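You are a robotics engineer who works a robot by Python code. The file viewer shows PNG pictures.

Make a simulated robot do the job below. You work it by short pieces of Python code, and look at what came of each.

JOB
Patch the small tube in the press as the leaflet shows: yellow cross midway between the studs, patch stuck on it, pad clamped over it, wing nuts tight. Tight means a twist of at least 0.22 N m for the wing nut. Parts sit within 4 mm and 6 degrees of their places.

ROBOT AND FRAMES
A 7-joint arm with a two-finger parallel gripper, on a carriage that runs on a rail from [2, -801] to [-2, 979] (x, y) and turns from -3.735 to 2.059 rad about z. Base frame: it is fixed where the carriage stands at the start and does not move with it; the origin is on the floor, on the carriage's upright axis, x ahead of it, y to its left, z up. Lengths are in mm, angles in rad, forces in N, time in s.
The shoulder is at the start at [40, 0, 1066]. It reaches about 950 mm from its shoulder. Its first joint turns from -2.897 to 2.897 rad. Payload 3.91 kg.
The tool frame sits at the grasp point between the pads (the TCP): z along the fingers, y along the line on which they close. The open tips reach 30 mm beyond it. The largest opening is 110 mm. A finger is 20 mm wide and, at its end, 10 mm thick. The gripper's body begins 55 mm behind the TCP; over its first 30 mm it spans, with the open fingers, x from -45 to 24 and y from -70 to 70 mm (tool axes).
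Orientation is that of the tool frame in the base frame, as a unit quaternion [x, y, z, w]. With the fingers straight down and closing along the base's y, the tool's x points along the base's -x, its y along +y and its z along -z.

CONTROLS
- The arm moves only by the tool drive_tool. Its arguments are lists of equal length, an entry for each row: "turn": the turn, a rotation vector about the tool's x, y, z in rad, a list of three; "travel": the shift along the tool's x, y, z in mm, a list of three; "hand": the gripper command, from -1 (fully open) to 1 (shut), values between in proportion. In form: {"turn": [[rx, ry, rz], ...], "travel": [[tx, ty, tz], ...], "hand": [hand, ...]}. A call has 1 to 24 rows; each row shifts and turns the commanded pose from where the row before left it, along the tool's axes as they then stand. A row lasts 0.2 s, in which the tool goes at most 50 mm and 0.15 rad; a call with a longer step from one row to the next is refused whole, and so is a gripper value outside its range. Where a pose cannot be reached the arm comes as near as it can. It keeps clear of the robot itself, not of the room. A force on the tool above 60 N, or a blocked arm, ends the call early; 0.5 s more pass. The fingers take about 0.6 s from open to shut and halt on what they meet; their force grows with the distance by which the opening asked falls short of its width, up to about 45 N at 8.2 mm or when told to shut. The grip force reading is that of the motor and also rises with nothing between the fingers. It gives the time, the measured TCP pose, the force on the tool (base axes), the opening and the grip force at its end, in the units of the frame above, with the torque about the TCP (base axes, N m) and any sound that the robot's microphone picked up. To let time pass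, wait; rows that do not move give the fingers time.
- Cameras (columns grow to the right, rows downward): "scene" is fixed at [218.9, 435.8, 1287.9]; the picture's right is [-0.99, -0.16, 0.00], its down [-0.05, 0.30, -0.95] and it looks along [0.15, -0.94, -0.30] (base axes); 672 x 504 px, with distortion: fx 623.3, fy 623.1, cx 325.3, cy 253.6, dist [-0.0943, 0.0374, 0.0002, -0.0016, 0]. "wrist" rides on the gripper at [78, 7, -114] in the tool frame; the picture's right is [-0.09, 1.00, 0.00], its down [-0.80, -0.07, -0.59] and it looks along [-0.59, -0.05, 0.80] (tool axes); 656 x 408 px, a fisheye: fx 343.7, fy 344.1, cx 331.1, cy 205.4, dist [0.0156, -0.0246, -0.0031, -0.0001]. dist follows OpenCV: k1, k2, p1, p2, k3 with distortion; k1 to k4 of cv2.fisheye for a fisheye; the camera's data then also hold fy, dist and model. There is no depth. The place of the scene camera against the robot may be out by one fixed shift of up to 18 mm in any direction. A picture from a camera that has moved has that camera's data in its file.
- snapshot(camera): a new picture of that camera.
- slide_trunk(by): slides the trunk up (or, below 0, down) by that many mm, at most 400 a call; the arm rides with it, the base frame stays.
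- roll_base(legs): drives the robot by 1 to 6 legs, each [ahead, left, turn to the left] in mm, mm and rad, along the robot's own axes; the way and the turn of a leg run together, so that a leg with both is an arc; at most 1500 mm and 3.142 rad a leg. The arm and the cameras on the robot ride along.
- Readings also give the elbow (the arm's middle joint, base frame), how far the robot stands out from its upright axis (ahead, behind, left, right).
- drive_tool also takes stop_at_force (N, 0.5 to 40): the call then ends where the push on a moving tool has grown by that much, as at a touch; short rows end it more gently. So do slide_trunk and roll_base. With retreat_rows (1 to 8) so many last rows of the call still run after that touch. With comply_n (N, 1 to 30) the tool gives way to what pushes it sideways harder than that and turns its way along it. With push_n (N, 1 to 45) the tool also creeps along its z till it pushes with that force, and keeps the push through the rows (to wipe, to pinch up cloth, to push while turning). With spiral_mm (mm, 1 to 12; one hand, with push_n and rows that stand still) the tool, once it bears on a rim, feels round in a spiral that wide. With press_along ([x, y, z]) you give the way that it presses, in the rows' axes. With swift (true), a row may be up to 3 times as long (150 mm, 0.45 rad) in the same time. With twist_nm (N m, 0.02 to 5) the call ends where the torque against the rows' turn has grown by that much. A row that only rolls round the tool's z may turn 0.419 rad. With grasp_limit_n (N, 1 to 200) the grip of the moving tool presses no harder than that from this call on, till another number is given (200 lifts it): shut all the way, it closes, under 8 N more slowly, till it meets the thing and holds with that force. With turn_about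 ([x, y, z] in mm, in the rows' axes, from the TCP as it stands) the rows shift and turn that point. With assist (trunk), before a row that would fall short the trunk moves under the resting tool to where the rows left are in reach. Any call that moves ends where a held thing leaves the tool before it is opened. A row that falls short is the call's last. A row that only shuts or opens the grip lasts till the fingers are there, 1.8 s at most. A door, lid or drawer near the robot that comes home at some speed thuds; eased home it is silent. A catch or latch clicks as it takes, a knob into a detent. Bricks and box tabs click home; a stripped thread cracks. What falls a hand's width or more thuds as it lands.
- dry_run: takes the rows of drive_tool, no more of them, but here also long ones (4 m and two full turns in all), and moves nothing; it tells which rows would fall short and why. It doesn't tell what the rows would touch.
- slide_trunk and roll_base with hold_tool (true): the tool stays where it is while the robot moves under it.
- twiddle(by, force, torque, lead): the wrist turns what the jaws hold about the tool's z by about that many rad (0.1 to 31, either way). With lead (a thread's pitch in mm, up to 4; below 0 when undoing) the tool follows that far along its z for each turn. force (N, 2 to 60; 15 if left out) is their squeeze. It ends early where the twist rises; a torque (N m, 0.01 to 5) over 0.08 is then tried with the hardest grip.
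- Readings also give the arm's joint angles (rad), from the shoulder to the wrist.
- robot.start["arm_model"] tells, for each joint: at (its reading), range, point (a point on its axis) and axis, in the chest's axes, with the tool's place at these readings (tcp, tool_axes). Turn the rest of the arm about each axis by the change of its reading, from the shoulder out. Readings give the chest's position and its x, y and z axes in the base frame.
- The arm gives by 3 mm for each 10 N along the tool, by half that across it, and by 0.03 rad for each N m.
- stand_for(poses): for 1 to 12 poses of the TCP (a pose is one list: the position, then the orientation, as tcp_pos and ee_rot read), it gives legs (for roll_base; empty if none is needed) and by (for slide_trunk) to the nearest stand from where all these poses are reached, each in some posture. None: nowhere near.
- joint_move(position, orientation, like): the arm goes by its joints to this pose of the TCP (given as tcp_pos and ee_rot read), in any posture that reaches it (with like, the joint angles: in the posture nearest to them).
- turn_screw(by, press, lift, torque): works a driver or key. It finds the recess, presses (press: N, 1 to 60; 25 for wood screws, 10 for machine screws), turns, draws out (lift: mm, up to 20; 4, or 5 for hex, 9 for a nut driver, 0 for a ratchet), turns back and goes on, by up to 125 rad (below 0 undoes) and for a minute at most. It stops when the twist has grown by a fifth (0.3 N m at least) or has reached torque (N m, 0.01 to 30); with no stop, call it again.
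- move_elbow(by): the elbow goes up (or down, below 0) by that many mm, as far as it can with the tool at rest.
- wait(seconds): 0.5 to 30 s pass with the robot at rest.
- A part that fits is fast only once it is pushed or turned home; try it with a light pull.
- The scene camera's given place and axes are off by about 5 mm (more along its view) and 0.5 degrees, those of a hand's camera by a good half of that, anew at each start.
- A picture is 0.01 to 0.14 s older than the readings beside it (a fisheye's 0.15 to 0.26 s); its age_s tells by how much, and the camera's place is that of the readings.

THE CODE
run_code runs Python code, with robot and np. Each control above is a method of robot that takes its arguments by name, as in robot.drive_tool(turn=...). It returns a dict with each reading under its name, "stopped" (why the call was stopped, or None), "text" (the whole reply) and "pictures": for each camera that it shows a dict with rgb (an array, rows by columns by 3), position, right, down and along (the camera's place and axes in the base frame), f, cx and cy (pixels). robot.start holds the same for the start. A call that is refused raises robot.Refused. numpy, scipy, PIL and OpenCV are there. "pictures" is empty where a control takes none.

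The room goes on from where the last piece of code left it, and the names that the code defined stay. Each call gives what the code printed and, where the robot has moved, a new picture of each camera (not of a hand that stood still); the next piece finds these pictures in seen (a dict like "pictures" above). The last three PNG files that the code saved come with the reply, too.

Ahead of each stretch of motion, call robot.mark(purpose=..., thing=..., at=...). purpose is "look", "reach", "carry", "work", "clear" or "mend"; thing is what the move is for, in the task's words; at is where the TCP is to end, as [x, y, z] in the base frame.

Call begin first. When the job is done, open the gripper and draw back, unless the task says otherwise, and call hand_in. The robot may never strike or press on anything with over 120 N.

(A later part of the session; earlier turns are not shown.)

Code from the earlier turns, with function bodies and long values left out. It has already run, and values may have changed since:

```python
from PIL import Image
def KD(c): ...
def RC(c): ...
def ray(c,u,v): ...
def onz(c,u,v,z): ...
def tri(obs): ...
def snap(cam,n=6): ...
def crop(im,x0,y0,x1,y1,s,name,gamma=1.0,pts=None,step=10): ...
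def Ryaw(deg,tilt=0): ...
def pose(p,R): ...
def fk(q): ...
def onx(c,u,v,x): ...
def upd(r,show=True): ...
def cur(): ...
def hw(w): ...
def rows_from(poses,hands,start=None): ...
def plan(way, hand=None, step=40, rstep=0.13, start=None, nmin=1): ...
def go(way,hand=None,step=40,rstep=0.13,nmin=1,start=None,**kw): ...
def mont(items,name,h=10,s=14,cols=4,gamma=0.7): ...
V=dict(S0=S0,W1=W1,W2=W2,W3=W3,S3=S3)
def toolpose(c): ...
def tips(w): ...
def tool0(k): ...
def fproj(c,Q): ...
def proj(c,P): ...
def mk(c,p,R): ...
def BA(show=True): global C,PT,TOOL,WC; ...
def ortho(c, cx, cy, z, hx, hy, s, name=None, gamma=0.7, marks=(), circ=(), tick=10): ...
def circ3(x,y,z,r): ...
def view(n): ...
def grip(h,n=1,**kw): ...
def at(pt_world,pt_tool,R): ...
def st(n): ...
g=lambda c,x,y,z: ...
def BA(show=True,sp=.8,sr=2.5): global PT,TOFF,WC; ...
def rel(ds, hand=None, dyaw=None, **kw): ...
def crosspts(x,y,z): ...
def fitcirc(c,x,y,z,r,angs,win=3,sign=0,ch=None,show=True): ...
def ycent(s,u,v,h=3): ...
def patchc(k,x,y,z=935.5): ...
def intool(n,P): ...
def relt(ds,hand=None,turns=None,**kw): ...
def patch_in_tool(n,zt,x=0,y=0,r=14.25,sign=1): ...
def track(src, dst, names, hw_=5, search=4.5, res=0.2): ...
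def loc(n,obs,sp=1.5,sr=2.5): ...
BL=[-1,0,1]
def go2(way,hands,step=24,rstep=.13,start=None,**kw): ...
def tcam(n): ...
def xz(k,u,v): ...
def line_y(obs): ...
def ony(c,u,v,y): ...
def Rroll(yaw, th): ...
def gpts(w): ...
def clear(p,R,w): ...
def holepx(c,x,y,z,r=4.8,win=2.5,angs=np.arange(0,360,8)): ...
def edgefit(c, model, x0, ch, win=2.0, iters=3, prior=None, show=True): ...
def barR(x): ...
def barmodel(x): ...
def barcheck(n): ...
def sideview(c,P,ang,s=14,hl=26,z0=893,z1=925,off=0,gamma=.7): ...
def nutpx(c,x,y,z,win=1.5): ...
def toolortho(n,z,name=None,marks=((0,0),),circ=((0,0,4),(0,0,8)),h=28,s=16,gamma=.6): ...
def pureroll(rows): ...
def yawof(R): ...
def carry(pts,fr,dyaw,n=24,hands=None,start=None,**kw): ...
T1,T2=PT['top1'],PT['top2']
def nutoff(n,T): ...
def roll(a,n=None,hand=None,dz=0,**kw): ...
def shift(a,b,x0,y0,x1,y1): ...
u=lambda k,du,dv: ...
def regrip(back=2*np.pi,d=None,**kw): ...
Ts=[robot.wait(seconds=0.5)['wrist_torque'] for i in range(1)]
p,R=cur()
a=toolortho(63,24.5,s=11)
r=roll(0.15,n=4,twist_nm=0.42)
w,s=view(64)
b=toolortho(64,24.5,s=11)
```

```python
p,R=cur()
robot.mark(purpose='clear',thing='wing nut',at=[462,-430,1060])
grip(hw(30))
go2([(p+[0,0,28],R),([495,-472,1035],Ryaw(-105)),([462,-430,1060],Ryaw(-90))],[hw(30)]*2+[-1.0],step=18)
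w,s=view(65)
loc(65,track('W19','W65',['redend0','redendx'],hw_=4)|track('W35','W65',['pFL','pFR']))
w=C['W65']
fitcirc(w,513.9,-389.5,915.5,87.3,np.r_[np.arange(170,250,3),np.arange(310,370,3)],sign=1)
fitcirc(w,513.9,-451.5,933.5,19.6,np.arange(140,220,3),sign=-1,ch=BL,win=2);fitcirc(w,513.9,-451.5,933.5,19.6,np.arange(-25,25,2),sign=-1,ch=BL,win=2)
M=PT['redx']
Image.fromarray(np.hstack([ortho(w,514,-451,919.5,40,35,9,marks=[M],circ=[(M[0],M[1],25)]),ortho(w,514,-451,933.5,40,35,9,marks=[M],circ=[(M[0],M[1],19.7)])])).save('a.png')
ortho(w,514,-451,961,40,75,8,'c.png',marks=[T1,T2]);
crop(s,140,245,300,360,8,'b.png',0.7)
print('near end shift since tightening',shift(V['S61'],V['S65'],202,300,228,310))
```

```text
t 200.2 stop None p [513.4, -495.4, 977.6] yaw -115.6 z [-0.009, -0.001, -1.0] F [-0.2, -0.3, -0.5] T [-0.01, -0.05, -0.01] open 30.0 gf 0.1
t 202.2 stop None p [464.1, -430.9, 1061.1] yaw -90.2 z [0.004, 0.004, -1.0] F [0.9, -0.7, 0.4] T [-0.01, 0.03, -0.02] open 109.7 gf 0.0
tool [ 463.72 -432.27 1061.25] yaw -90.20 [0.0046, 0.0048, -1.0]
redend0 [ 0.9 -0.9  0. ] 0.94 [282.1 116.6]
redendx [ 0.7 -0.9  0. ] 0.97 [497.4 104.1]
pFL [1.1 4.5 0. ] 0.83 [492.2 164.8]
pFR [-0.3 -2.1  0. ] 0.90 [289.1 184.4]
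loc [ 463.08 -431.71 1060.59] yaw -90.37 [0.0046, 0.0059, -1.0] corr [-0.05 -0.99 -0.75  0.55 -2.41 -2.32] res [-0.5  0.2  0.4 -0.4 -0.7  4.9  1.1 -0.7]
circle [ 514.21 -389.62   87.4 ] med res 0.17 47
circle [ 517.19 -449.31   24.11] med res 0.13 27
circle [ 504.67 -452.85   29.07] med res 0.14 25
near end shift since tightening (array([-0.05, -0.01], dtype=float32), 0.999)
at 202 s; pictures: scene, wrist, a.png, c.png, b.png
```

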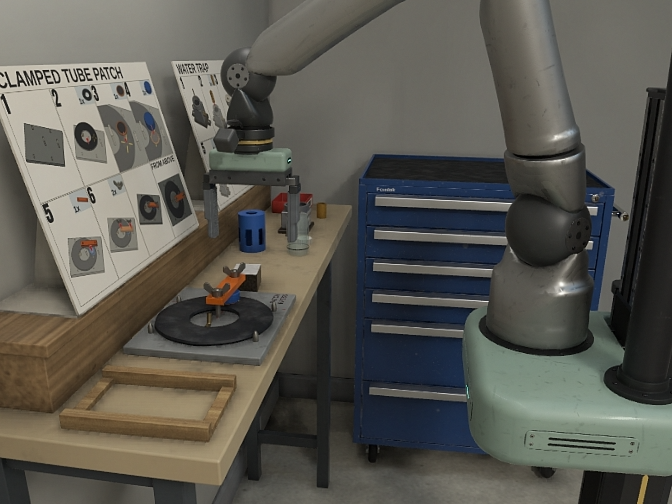

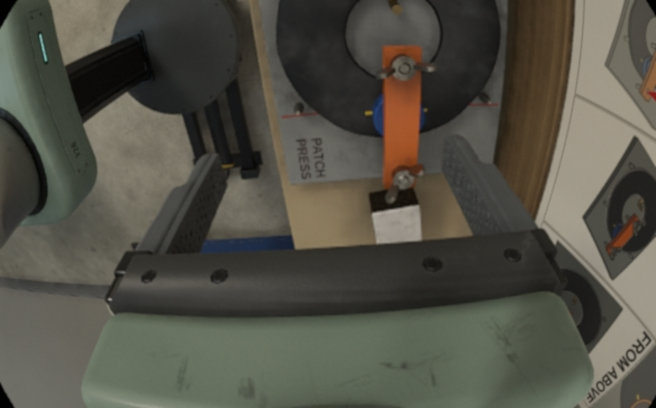

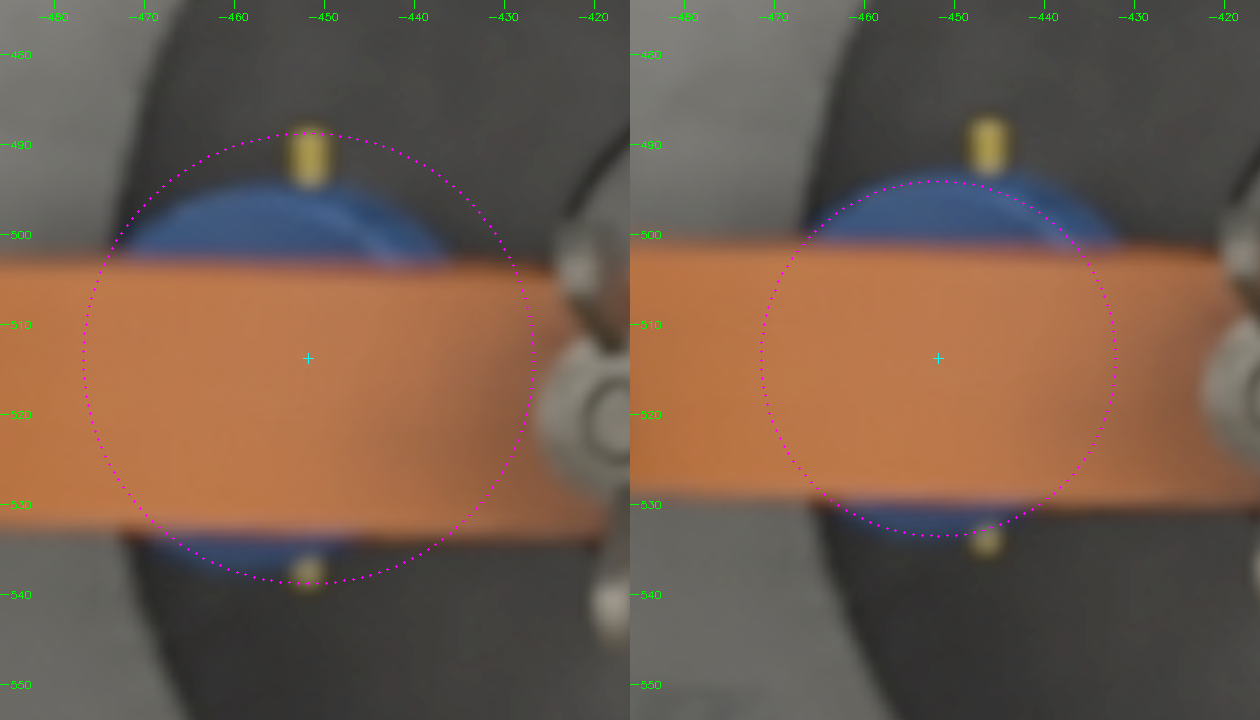

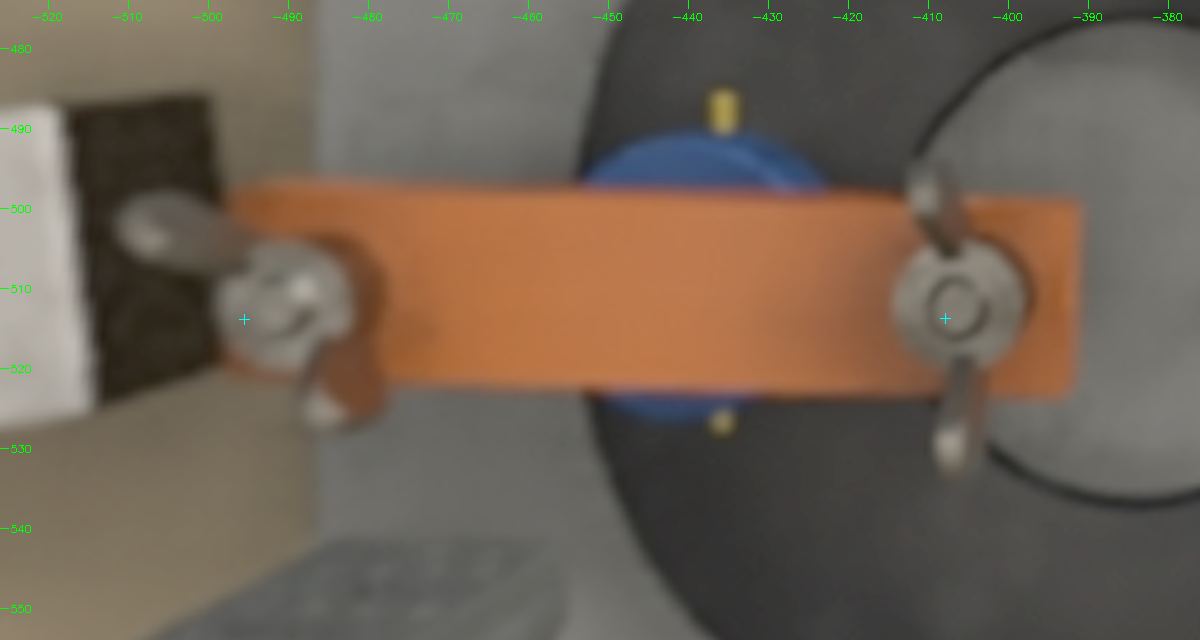

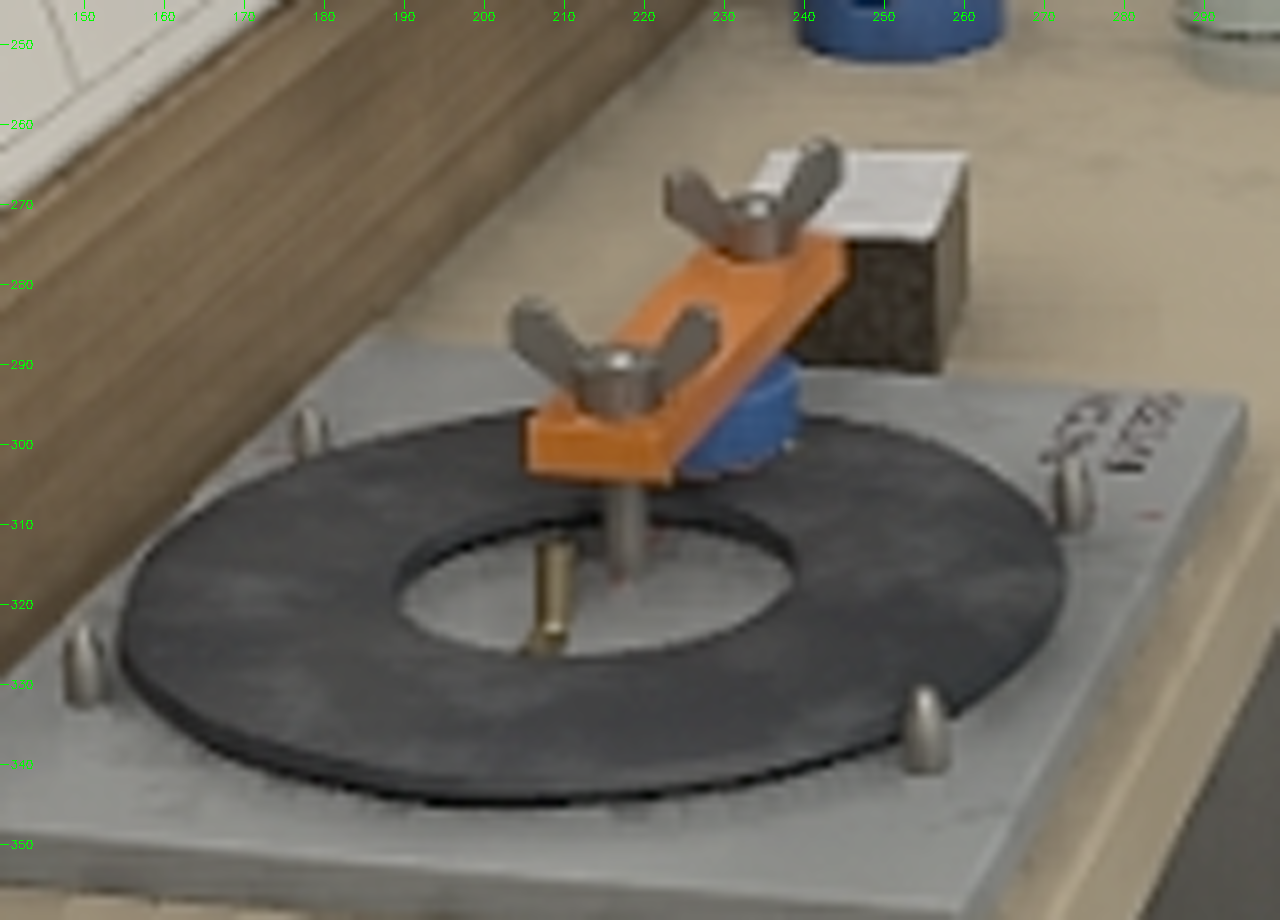

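```python
from PIL import Image
for cam in ("scene","wrist"):
    r = robot.snapshot(camera=cam)
    im = Image.fromarray(r["pictures"][cam]["rgb"])
    im = im.resize((im.width*2, im.height*2), Image.LANCZOS)
    im.save(f"final_{cam}.png")
print(r["text"])
```

```text
taken
at 202 s; pictures: final_scene.png, final_wrist.png
```

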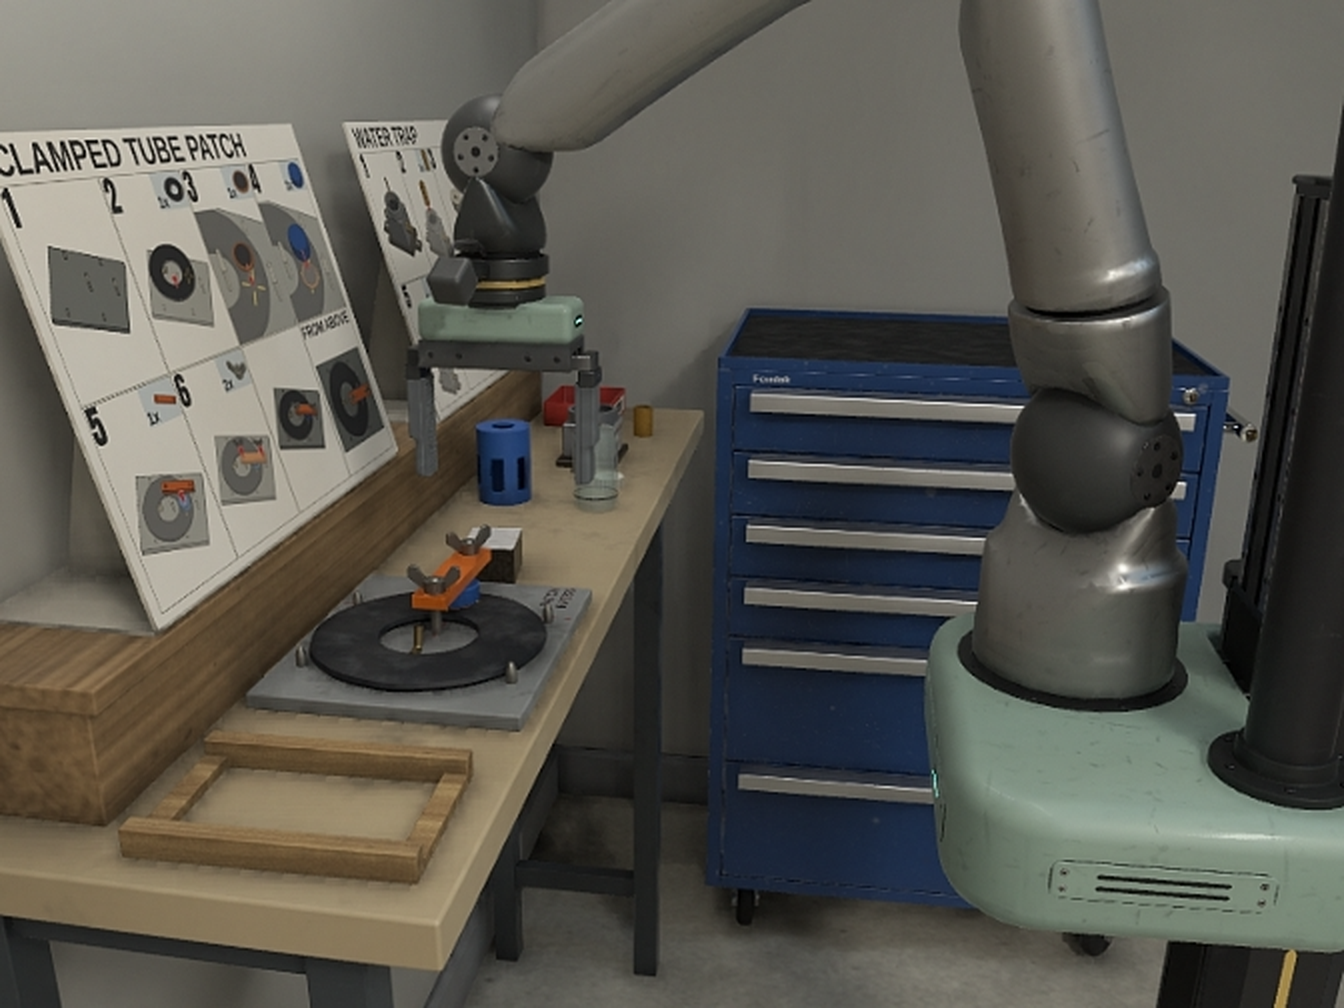

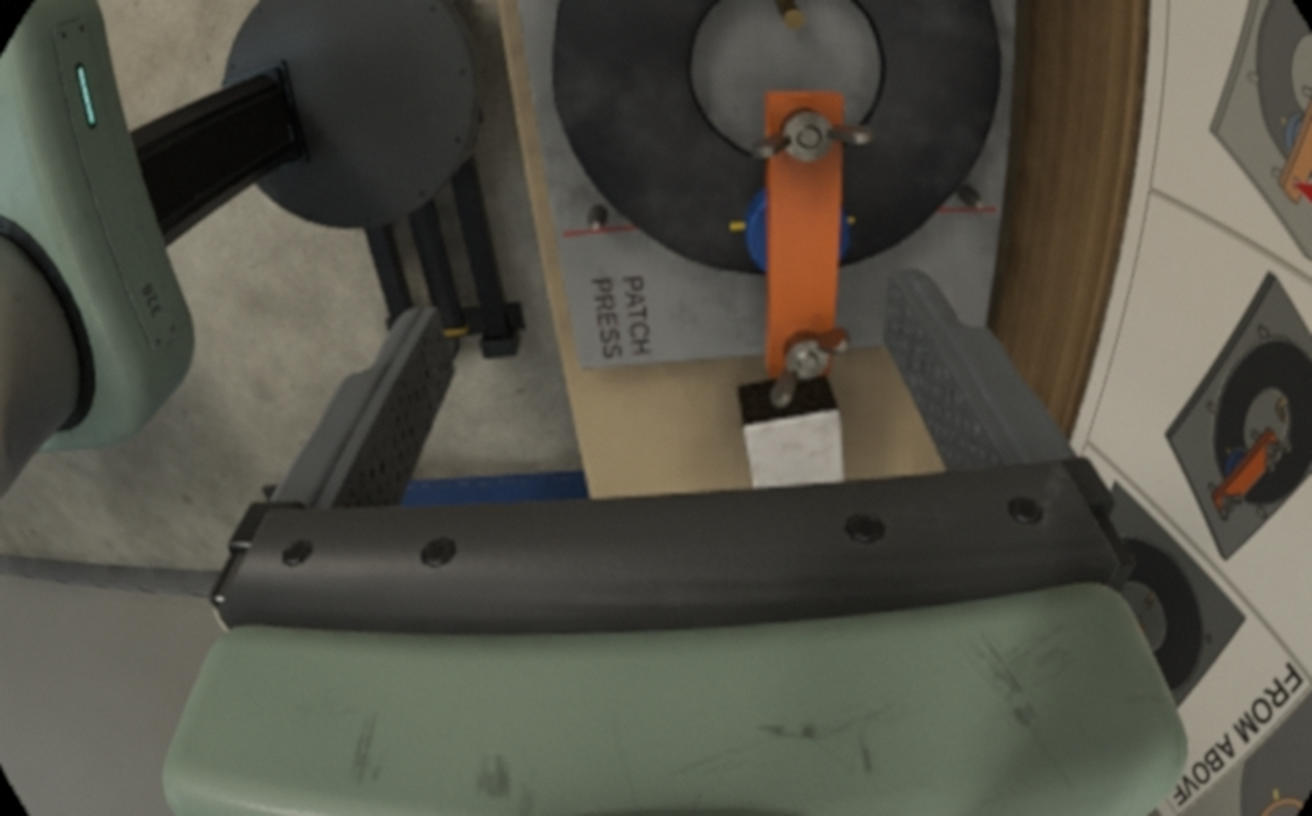

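Request:
hand_in()

```text
Handed in.
```

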